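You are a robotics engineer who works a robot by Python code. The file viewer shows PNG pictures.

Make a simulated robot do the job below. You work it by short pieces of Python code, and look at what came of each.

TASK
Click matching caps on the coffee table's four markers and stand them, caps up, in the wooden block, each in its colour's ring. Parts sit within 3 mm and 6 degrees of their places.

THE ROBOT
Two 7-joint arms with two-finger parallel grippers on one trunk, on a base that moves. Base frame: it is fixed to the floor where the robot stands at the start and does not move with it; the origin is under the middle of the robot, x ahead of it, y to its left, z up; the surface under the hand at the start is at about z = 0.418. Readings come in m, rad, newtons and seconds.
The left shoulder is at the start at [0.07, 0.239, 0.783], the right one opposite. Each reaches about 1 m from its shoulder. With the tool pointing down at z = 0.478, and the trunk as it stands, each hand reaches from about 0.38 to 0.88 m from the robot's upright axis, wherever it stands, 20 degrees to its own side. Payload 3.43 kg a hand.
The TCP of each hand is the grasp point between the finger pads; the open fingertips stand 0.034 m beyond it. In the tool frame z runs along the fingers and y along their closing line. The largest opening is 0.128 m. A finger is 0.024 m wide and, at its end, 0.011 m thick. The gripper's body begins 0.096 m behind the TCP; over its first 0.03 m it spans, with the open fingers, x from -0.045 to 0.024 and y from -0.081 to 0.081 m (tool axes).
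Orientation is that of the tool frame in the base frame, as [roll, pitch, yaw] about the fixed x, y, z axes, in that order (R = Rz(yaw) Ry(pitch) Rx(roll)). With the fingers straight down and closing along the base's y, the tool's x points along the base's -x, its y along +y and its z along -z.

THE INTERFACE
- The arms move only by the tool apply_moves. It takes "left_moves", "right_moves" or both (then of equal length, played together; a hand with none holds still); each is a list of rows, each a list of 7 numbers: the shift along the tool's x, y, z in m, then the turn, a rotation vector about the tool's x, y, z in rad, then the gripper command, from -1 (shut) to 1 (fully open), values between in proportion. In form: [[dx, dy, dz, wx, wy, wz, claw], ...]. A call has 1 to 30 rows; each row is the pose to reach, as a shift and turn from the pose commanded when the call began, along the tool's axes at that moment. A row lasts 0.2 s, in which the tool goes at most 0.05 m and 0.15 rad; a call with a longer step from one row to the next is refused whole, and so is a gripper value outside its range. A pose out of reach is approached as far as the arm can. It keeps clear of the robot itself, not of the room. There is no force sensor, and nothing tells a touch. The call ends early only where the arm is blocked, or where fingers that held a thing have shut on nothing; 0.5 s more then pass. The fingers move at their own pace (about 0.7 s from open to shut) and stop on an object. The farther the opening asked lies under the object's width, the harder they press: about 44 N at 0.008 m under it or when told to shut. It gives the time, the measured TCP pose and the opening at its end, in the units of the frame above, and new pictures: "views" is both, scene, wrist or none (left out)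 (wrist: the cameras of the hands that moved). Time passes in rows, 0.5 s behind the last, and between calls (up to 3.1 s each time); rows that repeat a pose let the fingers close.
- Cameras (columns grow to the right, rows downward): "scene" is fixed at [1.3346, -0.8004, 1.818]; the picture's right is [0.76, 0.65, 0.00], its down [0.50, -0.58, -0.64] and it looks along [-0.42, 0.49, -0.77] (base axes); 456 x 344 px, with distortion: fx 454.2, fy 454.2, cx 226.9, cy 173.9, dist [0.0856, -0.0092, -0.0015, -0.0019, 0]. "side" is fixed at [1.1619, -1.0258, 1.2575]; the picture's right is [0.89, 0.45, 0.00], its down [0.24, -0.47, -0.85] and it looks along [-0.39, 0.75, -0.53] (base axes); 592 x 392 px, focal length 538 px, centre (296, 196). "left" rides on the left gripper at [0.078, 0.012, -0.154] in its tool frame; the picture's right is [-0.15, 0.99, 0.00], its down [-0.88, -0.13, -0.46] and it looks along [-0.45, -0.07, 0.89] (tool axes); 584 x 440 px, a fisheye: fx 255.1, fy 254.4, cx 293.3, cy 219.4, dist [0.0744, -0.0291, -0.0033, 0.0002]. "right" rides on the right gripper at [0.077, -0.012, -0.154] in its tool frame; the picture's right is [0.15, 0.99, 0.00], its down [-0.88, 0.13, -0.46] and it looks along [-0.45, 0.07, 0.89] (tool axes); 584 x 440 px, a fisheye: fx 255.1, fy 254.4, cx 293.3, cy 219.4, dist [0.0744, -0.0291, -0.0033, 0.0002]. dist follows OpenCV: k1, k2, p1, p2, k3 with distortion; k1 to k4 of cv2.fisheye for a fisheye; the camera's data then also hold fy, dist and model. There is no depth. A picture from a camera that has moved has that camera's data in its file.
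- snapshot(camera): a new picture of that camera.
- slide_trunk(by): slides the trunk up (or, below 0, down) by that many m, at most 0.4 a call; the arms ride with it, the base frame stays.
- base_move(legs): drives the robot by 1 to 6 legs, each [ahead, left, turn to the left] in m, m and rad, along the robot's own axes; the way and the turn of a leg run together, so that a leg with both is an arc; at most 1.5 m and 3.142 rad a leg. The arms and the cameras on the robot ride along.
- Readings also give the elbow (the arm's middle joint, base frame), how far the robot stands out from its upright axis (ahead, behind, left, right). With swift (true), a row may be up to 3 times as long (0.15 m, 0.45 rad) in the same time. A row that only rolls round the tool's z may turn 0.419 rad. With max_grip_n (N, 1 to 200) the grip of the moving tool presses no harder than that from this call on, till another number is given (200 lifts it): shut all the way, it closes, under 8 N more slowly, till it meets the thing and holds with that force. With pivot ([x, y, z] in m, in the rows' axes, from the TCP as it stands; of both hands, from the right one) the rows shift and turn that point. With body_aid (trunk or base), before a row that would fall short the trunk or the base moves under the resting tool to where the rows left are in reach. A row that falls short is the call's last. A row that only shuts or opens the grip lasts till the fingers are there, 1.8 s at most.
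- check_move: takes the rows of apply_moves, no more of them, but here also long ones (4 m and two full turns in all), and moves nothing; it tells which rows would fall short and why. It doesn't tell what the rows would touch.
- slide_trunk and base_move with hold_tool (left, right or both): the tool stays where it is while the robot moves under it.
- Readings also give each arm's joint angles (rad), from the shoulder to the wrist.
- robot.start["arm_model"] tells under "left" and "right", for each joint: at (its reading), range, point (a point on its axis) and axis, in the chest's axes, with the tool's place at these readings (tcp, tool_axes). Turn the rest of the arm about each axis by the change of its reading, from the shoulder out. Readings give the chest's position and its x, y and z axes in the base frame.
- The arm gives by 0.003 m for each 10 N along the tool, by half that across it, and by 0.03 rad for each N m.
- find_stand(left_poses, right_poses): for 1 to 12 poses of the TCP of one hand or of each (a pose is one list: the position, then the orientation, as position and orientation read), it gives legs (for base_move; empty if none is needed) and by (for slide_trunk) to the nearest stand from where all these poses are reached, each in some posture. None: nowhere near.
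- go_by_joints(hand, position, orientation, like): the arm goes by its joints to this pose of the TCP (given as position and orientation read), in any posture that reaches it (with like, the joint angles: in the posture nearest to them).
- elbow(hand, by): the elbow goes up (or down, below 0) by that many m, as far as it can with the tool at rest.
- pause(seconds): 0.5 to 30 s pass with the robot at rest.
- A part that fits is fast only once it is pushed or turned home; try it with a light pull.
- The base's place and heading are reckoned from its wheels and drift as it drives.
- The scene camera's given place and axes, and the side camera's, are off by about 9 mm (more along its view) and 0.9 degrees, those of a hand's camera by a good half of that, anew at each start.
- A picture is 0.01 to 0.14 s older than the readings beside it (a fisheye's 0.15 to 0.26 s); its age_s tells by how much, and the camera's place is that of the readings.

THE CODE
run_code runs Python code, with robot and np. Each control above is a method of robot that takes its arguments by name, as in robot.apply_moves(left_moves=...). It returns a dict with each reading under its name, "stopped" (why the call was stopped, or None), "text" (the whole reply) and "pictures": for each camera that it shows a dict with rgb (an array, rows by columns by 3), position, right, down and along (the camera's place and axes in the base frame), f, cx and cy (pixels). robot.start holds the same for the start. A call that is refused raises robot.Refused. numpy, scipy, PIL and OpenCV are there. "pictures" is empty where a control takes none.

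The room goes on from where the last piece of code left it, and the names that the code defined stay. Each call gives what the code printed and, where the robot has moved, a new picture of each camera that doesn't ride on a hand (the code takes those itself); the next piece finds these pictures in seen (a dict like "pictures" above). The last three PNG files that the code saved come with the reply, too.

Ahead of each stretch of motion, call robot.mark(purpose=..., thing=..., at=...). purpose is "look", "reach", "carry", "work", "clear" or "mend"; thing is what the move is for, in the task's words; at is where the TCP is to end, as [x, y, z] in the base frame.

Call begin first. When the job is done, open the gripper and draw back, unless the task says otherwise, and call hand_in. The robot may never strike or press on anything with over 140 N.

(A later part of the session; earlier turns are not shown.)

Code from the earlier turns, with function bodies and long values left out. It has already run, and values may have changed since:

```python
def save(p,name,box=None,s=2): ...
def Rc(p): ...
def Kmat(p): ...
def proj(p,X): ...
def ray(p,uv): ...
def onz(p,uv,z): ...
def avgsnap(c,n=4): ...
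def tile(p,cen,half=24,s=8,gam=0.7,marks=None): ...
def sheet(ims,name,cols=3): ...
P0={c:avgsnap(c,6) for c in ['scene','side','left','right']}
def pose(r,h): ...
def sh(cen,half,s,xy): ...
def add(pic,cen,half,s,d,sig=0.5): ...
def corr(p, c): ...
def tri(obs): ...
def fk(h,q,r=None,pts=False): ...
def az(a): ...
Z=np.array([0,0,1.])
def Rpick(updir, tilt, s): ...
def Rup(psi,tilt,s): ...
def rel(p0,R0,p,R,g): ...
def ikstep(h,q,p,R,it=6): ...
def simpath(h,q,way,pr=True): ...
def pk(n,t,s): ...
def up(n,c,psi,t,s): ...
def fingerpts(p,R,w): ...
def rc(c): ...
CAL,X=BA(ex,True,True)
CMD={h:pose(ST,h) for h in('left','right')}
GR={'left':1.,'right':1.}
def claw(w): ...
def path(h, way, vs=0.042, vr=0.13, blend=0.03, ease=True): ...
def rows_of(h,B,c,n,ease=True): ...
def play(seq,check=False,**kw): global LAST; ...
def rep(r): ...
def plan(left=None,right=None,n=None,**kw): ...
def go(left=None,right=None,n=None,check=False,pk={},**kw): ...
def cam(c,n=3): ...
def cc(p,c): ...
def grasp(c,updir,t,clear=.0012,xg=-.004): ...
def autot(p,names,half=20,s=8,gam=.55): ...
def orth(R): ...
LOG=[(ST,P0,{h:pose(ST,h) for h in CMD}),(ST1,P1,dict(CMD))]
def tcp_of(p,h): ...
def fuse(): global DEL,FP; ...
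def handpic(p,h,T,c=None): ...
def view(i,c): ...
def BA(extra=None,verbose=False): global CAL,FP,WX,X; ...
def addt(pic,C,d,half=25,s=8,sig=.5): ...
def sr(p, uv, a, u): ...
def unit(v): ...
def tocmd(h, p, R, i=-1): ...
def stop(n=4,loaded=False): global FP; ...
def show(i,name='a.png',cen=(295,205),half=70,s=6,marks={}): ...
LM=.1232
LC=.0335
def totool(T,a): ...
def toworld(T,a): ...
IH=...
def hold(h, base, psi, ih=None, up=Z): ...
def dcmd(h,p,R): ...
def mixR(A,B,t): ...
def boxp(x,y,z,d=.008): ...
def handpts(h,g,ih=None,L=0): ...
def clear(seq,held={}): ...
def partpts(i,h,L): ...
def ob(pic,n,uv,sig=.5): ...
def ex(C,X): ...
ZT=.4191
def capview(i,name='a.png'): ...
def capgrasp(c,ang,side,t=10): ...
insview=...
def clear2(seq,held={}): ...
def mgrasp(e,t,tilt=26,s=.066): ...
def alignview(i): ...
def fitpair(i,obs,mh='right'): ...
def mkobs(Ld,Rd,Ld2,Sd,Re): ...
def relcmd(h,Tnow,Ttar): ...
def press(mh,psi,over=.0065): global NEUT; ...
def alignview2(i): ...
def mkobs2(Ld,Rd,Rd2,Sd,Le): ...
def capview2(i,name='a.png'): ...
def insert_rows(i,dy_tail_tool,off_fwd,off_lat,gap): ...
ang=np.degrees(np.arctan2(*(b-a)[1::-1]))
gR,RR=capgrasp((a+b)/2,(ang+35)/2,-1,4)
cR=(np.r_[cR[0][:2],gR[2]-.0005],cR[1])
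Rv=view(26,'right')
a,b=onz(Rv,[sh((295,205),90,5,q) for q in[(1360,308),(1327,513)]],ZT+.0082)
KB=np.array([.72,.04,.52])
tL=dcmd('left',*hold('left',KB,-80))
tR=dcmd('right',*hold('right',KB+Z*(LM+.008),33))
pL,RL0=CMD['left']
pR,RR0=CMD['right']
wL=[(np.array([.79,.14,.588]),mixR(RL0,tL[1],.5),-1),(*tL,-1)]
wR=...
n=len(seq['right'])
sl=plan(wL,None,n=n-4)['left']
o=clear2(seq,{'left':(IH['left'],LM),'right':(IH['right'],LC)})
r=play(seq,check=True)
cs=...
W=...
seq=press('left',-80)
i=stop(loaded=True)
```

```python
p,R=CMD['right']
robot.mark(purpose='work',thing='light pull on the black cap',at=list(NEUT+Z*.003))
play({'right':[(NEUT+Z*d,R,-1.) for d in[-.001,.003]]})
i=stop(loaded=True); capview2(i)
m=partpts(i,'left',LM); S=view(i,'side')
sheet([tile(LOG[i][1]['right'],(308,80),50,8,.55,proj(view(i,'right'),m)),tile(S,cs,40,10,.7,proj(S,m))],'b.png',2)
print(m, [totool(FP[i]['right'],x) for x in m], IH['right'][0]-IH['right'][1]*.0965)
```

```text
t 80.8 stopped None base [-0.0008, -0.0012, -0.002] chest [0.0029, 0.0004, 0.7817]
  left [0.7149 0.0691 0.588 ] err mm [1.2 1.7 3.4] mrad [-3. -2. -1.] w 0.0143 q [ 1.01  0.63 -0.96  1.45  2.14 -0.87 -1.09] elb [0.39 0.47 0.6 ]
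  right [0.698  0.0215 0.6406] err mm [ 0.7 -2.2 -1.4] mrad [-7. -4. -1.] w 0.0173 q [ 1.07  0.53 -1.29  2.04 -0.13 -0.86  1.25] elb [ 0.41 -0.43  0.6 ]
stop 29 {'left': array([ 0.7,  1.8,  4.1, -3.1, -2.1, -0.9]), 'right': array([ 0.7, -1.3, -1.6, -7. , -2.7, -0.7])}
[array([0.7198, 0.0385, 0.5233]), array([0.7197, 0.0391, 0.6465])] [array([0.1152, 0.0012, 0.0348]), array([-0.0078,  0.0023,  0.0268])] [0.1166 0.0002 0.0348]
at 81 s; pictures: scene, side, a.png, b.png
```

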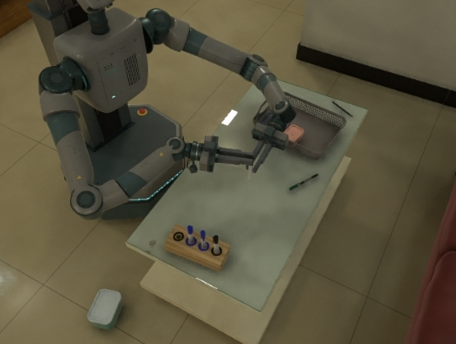

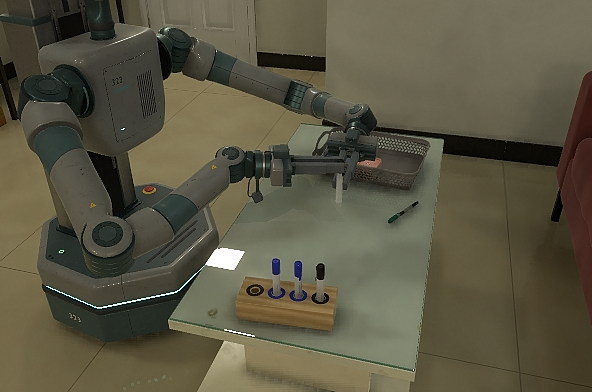

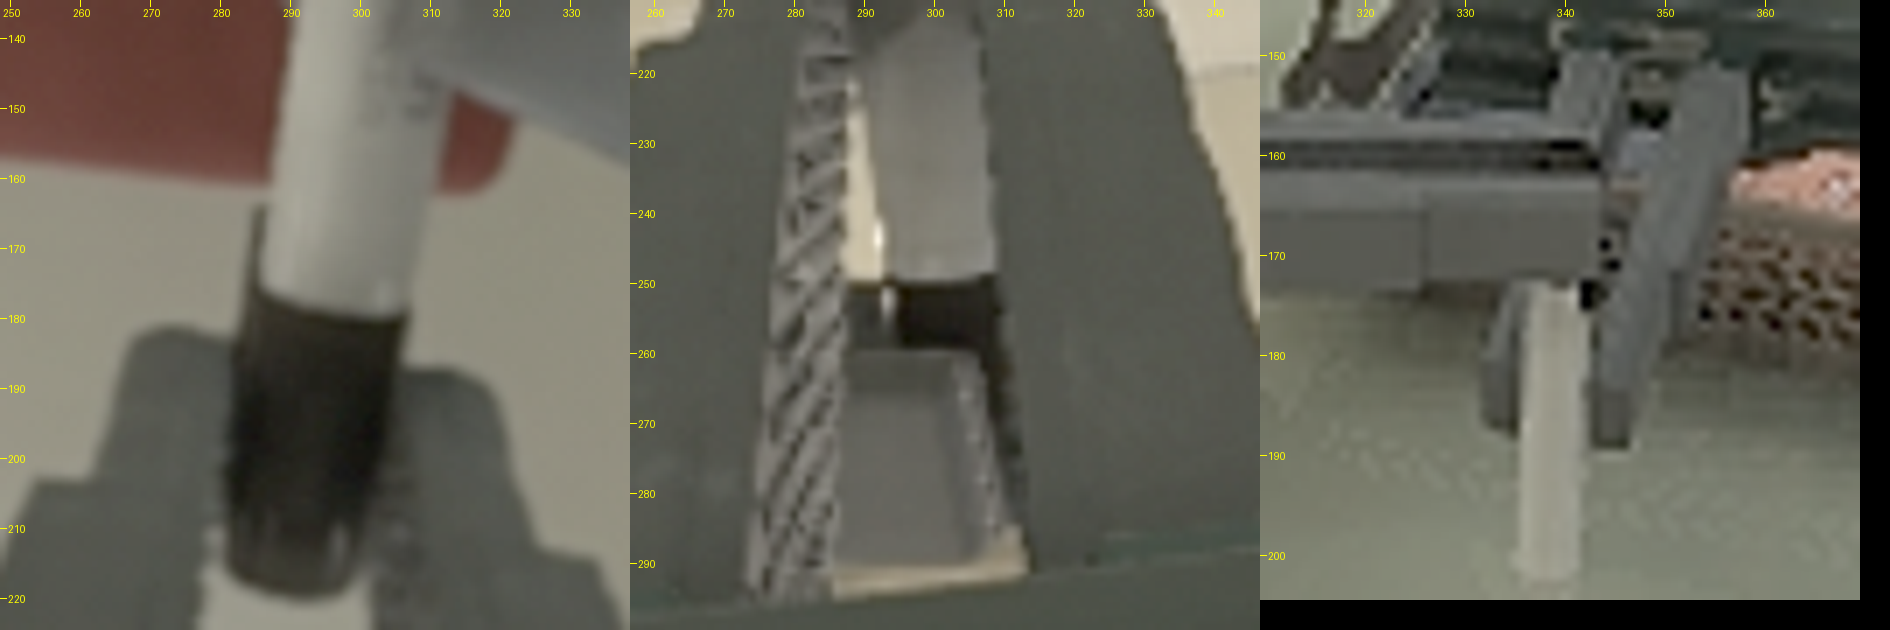

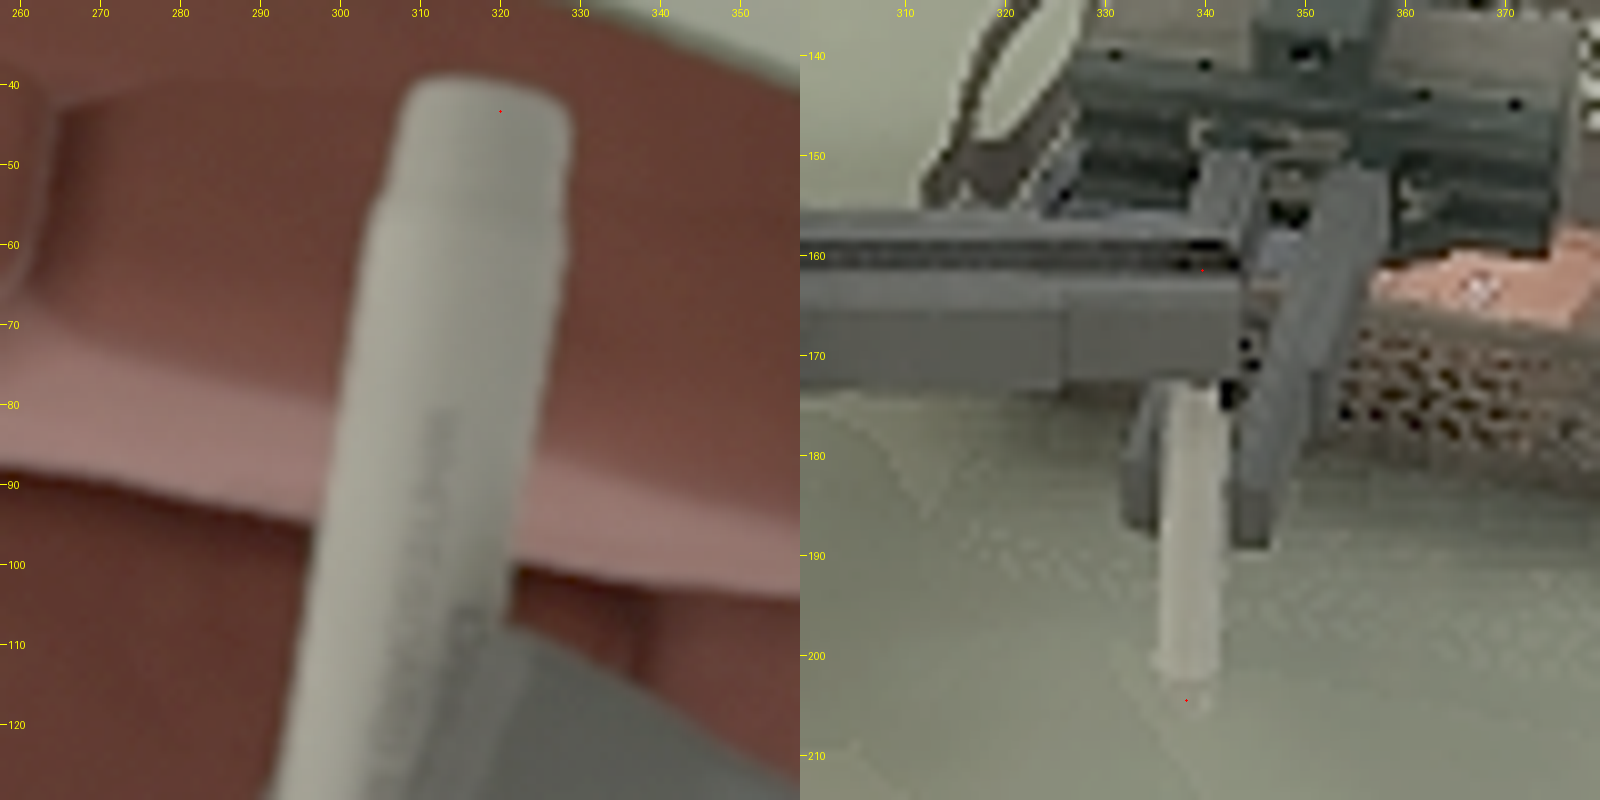

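```python
e_=np.array([.1157,.0006,.0348]); IH['right']=(e_,unit(np.array([.0204,.0014,.0283])-e_))
tR=dcmd('right',*hold('right',X['h1']+Z*.007,20))
pL,RL0=CMD['left']; pR,RR0=CMD['right']; g=claw(.042); GR['left']=g
wR=[(tR[0]+Z*.018-az(20)*.006,tR[1],-1),(*tR,-1)]
seq=plan(None,wR); n=len(seq['right'])
seq['left']=[(pL-RL0[:,2]*d+Z*z,RL0,claw(w)) for d,z,w in[(.02,0,.042),(.045,.003,.042),(.068,.012,.06),(.086,.024,.09),(.098,.035,.128),(.102,.04,.128)]]
seq['right']=[(pR,RR0,-1.)]+seq['right']; seq['left']+=[seq['left'][-1]]*(n+1-6)
seq={'left':[(pL,RL0,g)]+seq['left'],'right':[(pR,RR0,-1.)]+seq['right']}
o=clear2(seq,{'right':(IH['right'],.131)}); r=play(seq,check=True)
assert o[:,5].min()>.03 and 'every row' in r['text']
robot.mark(purpose='carry',thing='last black marker to its black ring',at=list(tR[0]))
play(seq); i=stop(); insview(i,'h1')
Rv=view(i,'right'); S=view(i,'side'); ax=[X['h1']+Z*z for z in np.linspace(0,.14,15)]
sheet([tile(Rv,(300,120),100,4,.6,proj(Rv,ax)),tile(S,proj(S,X['h1']+Z*.07)[0],40,10,.7,proj(S,ax))],'c.png',2)
```

```text
hands    21  24  45  93 146 194 233 269 305 342 378 379
Lz      105 110 116 118 122 124 123 119 115 111 109 106
Rz      105 105 103 100  96  93  89  85  82  78  69  56
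block   172 172 167 144 122 105  99  73  44  29  20   7
basket   72  71  71  80  89  95  95  92  89  87  85  83
stand   182 182 170 145 123 110 109  90  69  51  51  47
left qmin [ 0.88  0.61 -0.91  1.44  1.97 -1.21 -1.08] qmax [ 0.98  0.7  -0.51  1.49  2.1  -0.89 -0.94]
right qmin [ 0.58  0.52 -1.28  2.02 -0.38 -0.86  1.24] qmax [ 1.06  1.19 -0.93  2.26 -0.12 -0.58  1.54]
12 every row is in reach
t 84.6 stopped None base [-0.0008, -0.0012, -0.002] chest [0.0022, -0.0008, 0.7822]
  left [0.6966 0.1658 0.652 ] err mm [0.2 1.4 1.1] mrad [ 4. -3. -2.] w 0.1281 q [ 1.05  0.8  -0.88  1.5   2.25 -1.   -1.08] elb [0.36 0.53 0.65]
  right [ 0.6359 -0.2915  0.5948] err mm [-0.6 -0.2  1.8] mrad [-1. -1. -2.] w 0.0173 q [ 0.67  1.2  -1.04  2.22 -0.44 -0.61  1.62] elb [ 0.2  -0.63  0.65]
stop 30 {'left': array([-0.6,  1.1,  1.5,  3.1, -2.7, -1.3]), 'right': array([ 0.3,  0.5,  1.2, -1. , -1.7, -1.5])}
tail-hole [0.057  0.062  7.5776] axis [-0.0021  0.0008  1.    ]
(321, 32) (255, 290)
at 85 s; pictures: scene, side, a.png, c.png
```

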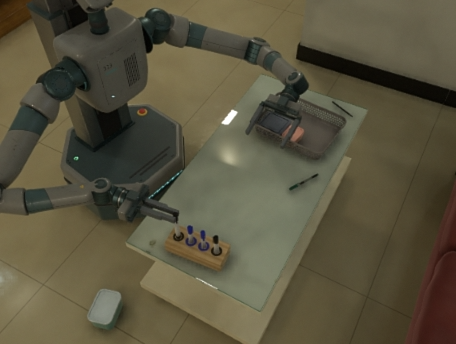

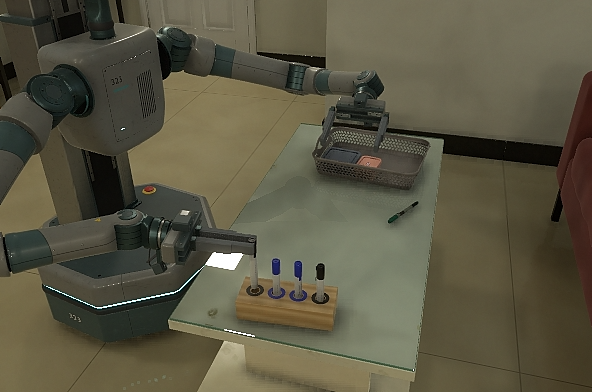

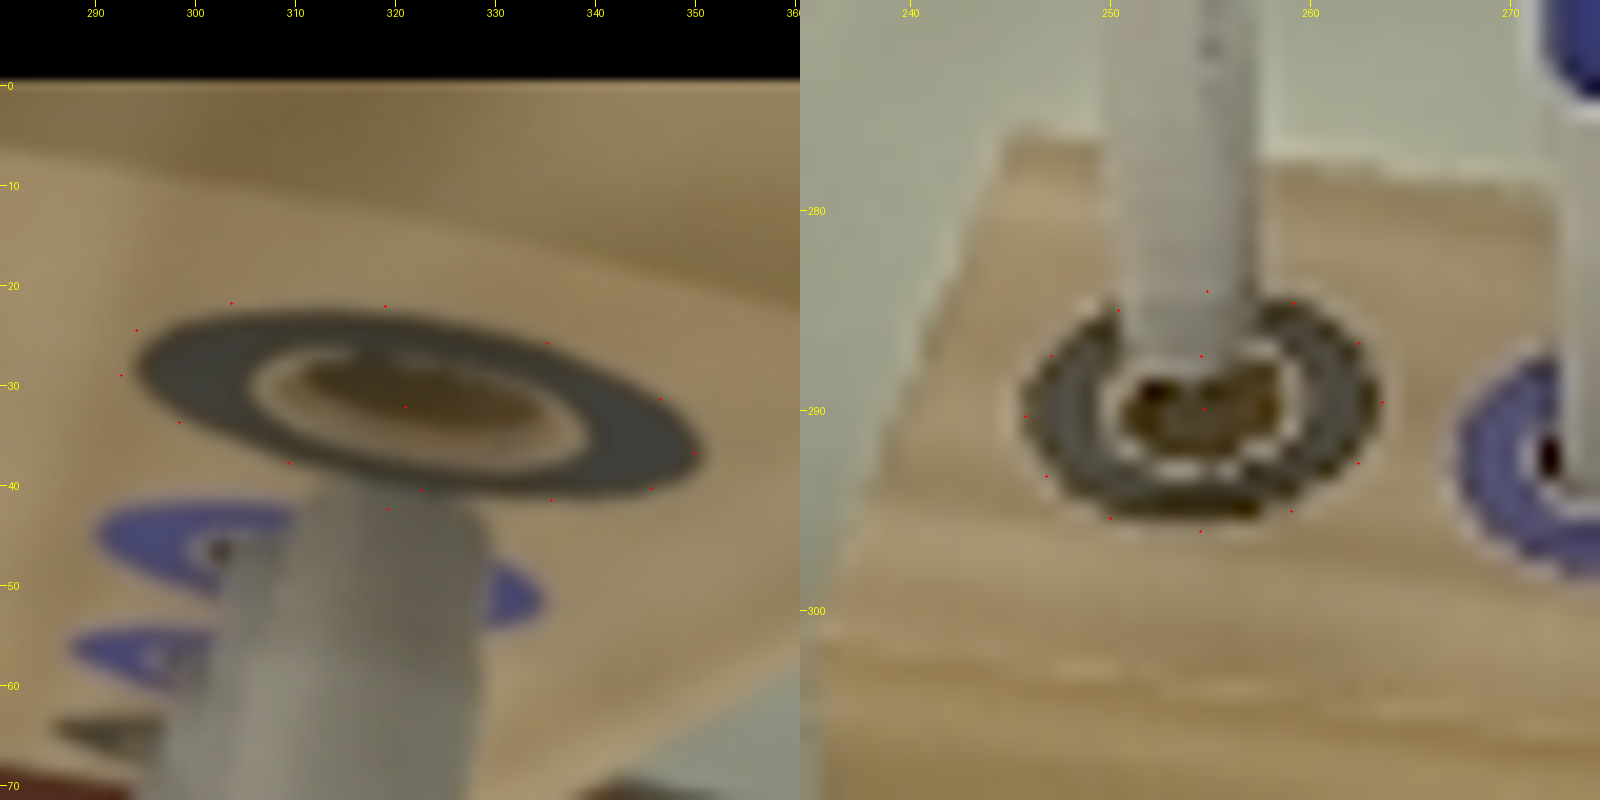

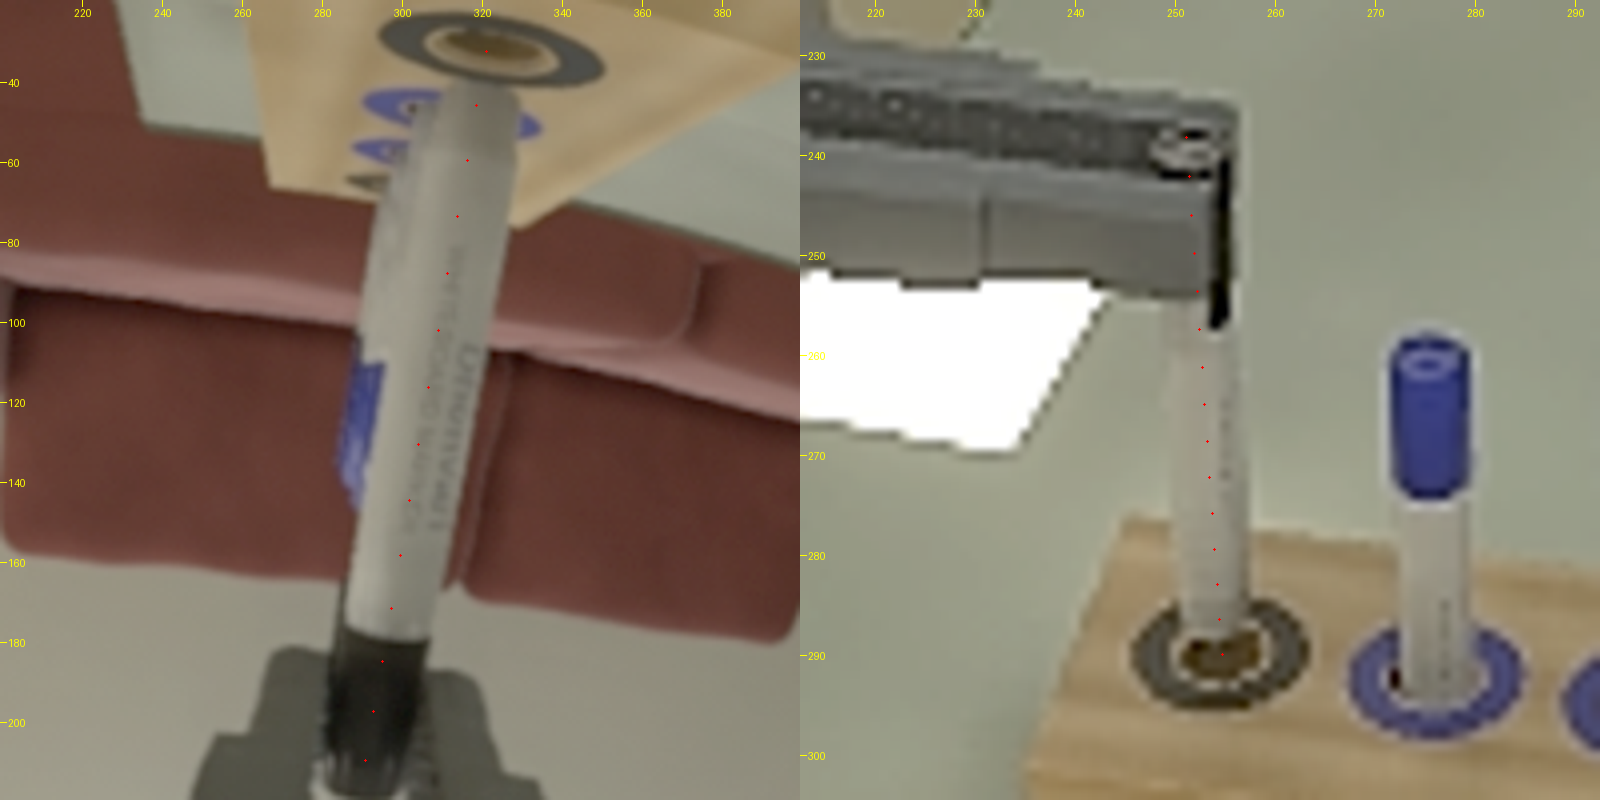

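```python
seq={'right':insert_rows(30,0.,-.0008,-.0004,.008)}
robot.mark(purpose='carry',thing='last black marker into the block',at=list(seq['right'][-1][0]))
play(seq); i=stop(loaded=True)
S=view(i,'side'); c=proj(S,(X['h2']+X['h3'])/2+Z*.04)[0]
sheet([tile(S,c,48,9,.7,proj(S,[X[h]+Z*z for h in('h1','h2','h3','h4') for z in(0,.089)])),tile(view(i,'right'),(300,150),72,6,.6)],'b.png',2)
print((toworld(FP[i]['right'],IH['right'][0])-X['h1'])*1e3)
```

```text
shift [0.8744 0.5364 0.0445] rot [0.0008 0.0021 0.0009]
t 86.6 stopped None base [-0.0008, -0.0012, -0.002] chest [0.0022, -0.0008, 0.7827]
  left [0.6954 0.1667 0.653 ] err mm [-1.   2.3  2.1] mrad [ 3. -4. -2.] w 0.1281 q [ 1.05  0.8  -0.88  1.5   2.25 -1.   -1.07] elb [0.36 0.53 0.65]
  right [ 0.6373 -0.2913  0.5461] err mm [-0.1 -0.5  3.5] mrad [-0. -4. -1.] w 0.0173 q [ 0.57  1.15 -1.03  2.14 -0.61 -0.58  1.73] elb [ 0.19 -0.62  0.62]
stop 31 {'left': array([-1.5,  1.7,  2.3,  2.6, -3.7, -1.3]), 'right': array([ 0.9,  0.3,  4.2,  0.2, -3.9, -1.1])}
[  1.4664   0.7809 -39.5393]
at 87 s; pictures: scene, side, b.png
```

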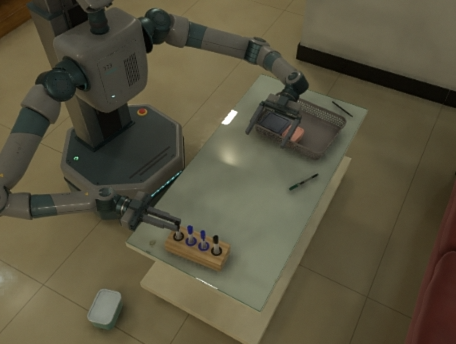

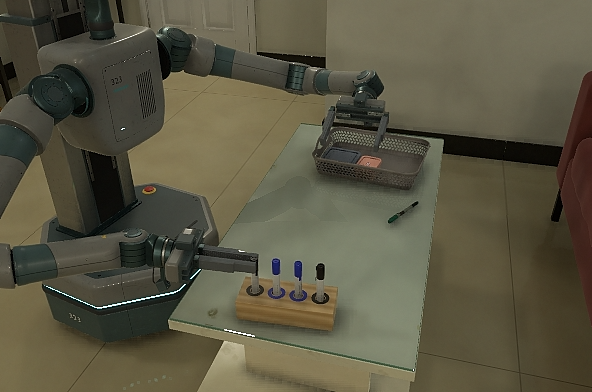

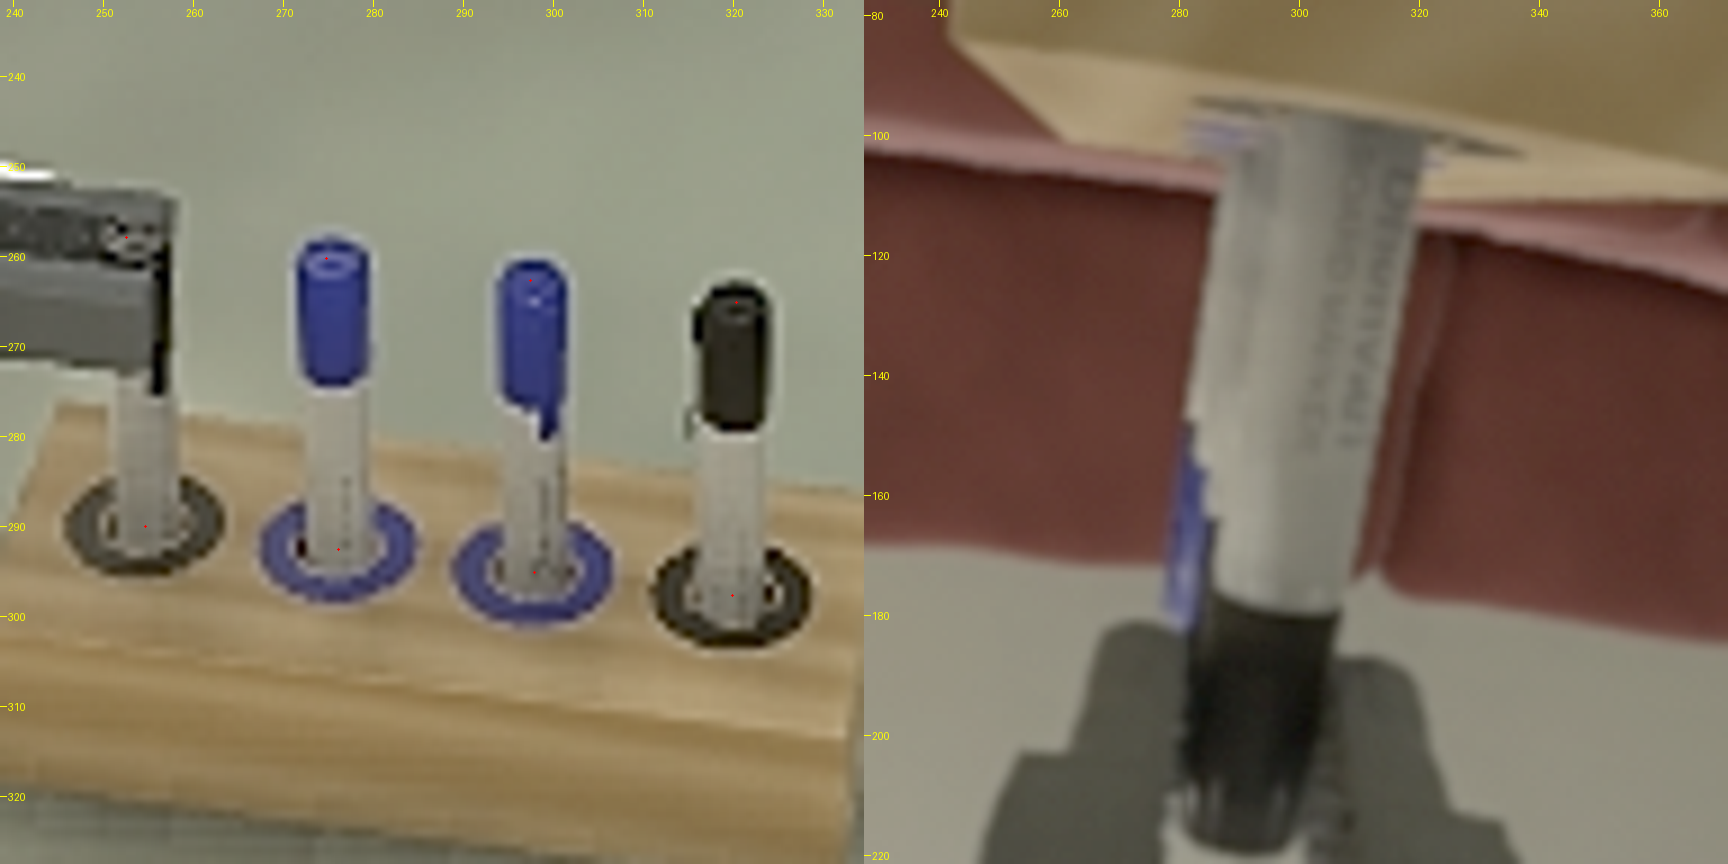

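```python
pR,RR0=CMD['right']; g=claw(.05); GR['right']=g
end=pR-RR0[:,2]*.06+Z*.12
seq=plan(None,[(pR-RR0[:,2]*.035+Z*.03,RR0,claw(.07)),(end,RR0,1.)]); seq['right']=[(pR,RR0,g)]+seq['right']
o=clear2(seq); r=play(seq,check=True); assert 'every row' in r['text']
robot.mark(purpose='clear',thing='markers in the wooden block',at=list(end))
play(seq); i=stop(6)
S=view(i,'side'); C=cc(cam('scene',6),'scene'); Lv=view(i,'left'); mk=[X[h]+Z*z for h in('h1','h2','h3','h4') for z in(0,.0565,.0895)]; c=(X['h2']+X['h3'])/2+Z*.04
sheet([tile(S,proj(S,c)[0],50,8,.7,proj(S,mk)),tile(C,proj(C,c)[0],40,10,.7,proj(C,mk))],'a.png',2)
Rv=view(i,'right')
sheet([tile(Lv,proj(Lv,c)[0],50,8,.7,proj(Lv,mk)),tile(Rv,(320,50),50,8,.7,proj(Rv,mk))],'b.png',2)
d=np.abs(S['rgb'].astype(int)-P0['side']['rgb']).clip(0,85).astype(np.uint8)*3; save(d,'c.png',(160,110,460,370),3)
```

```text
hands   376 373 366 357 350 348
Lz      170 170 170 170 170 170
Rz       33  45  74 108 143 157
block    59  72 100 135 171 186
basket  110 110 110 110 110 110
stand    46  60  85 109 138 151
right qmin [ 0.55  1.14 -1.02  2.14 -0.61 -0.64  1.59] qmax [ 0.68  1.39 -0.95  2.42 -0.26 -0.57  1.72]
6 every row is in reach
t 88.6 stopped None base [-0.0008, -0.0012, -0.002] chest [0.0026, -0.001, 0.7825]
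  left [0.6961 0.1652 0.6523] err mm [-0.3  0.8  1.4] mrad [ 4. -3. -1.] w 0.1281 q [ 1.05  0.8  -0.88  1.5   2.25 -1.   -1.07] elb [0.35 0.53 0.64]
  right [ 0.5821 -0.3114  0.6655] err mm [ 0.9 -0.1 -1.2] mrad [ 2.  7. -2.] w 0.1279 q [ 0.7   1.39 -0.97  2.43 -0.26 -0.65  1.6 ] elb [ 0.15 -0.66  0.72]
stop 32 {'left': array([-0.9,  0.8,  1.6,  3.1, -2.6, -0.8]), 'right': array([ 1.6,  1. , -0. ,  1.8,  5.1, -2.7])}
at 89 s; pictures: scene, side, a.png, b.png, c.png
```

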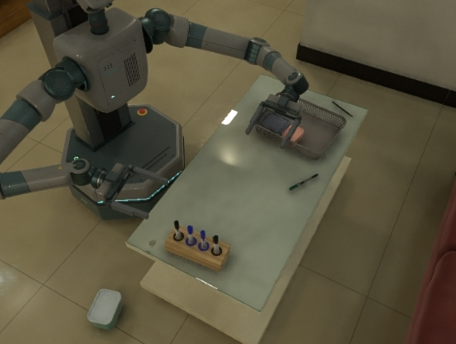

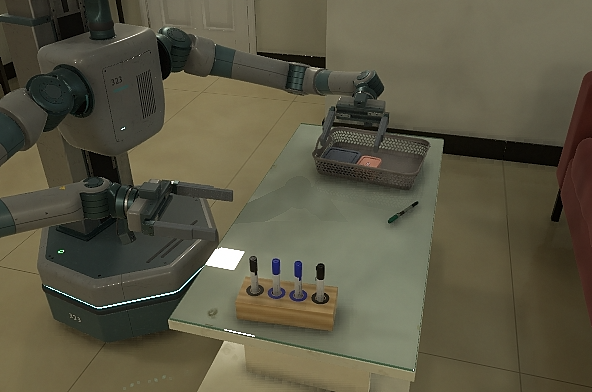

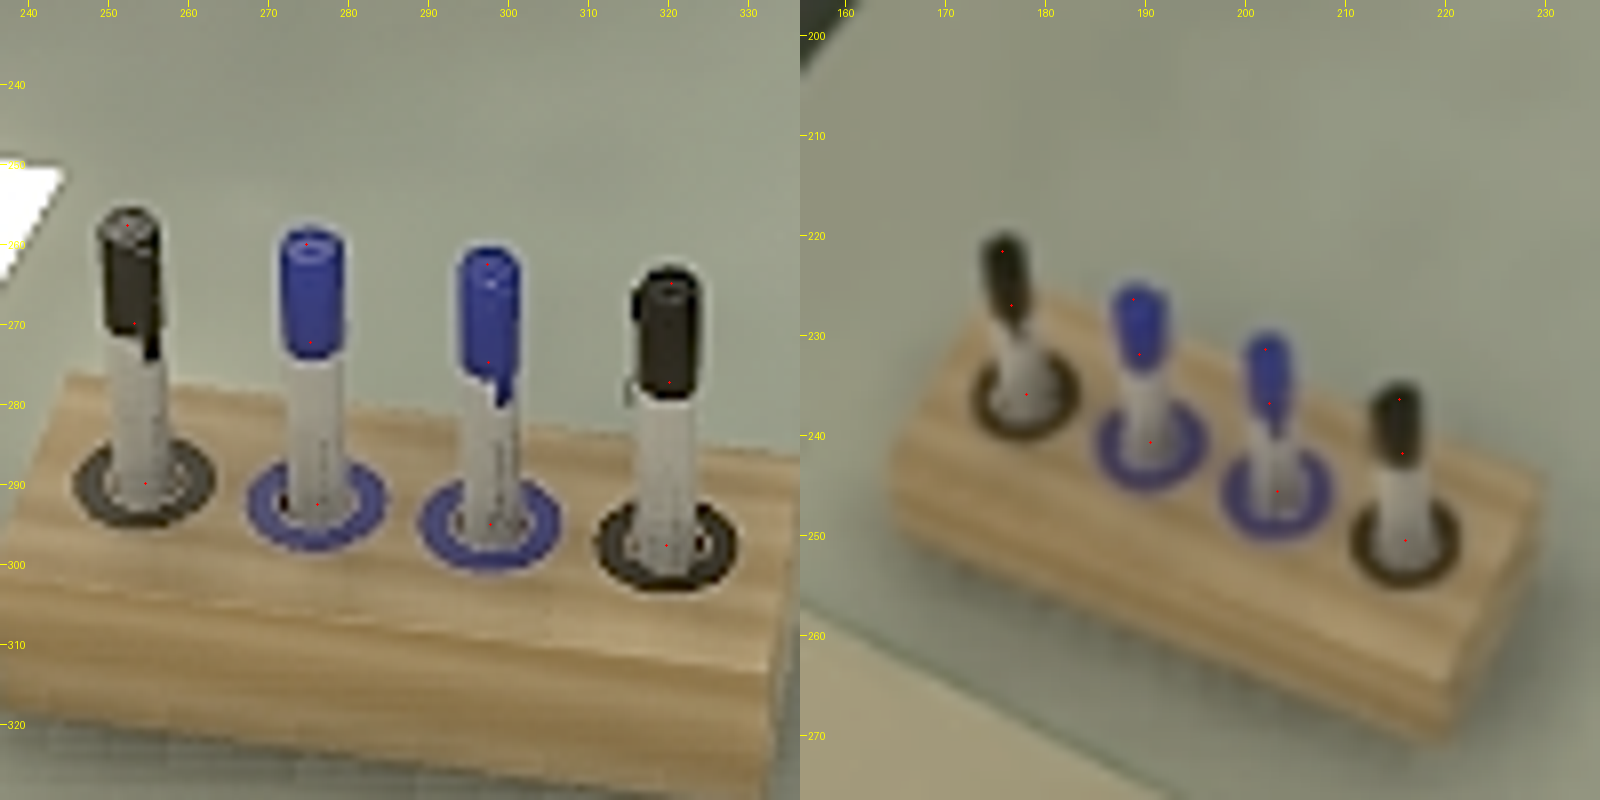

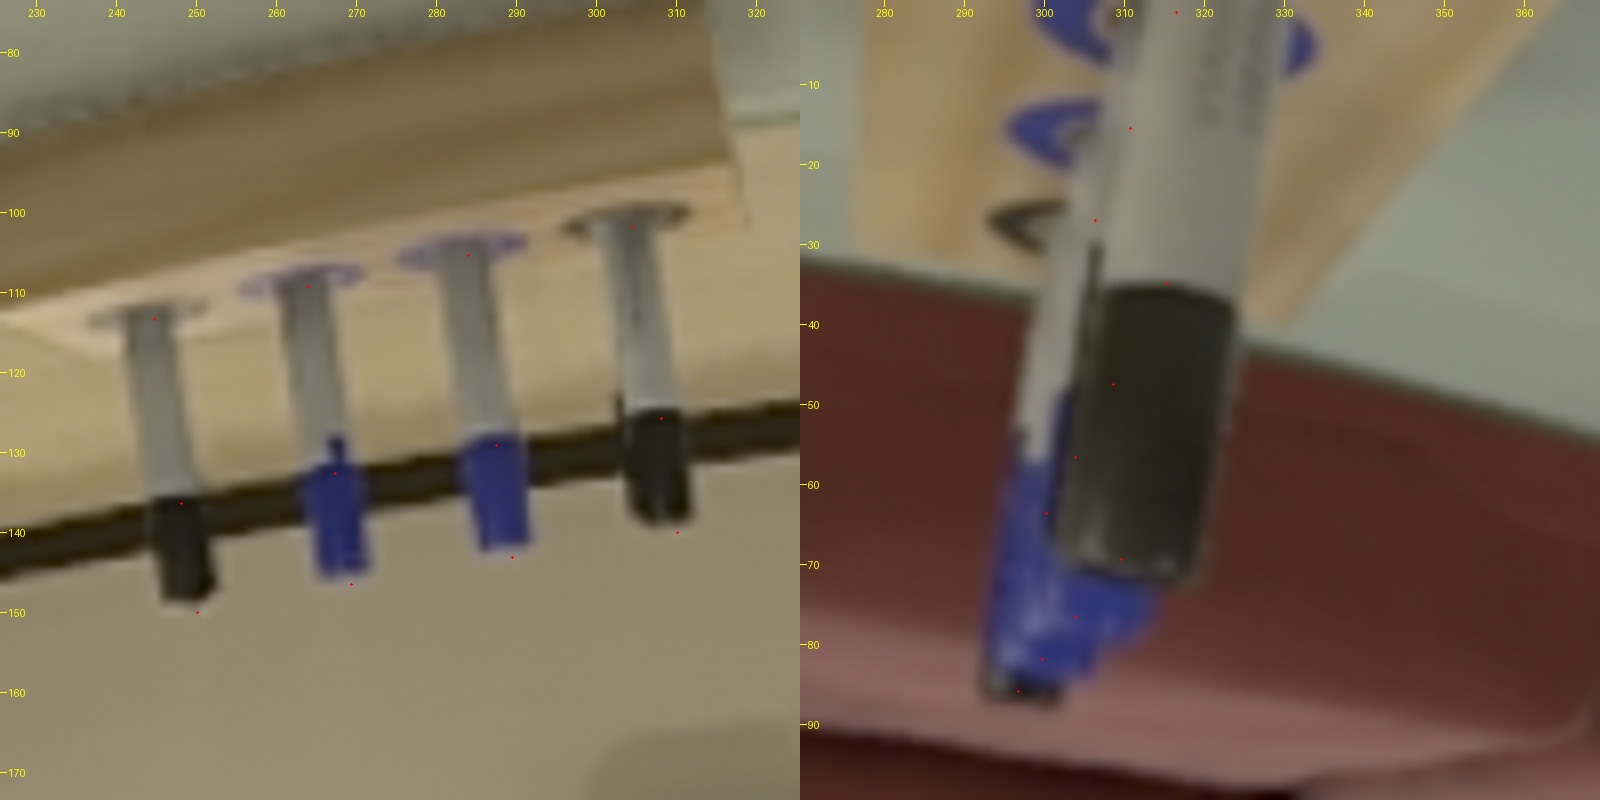

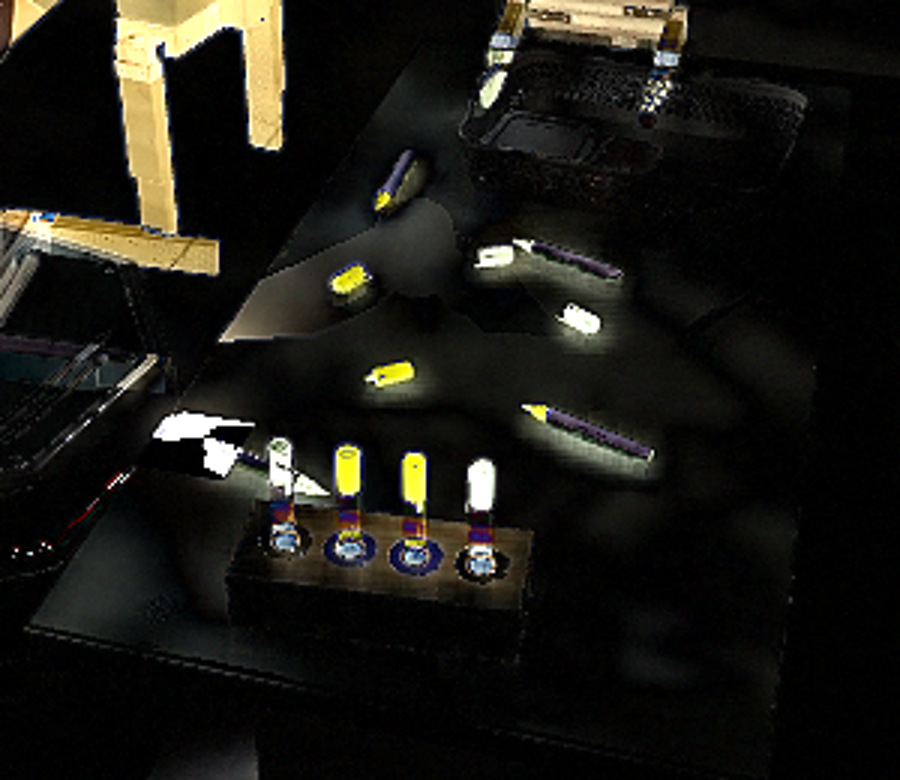

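Request:
hand_in()

```text
Handed in.
```

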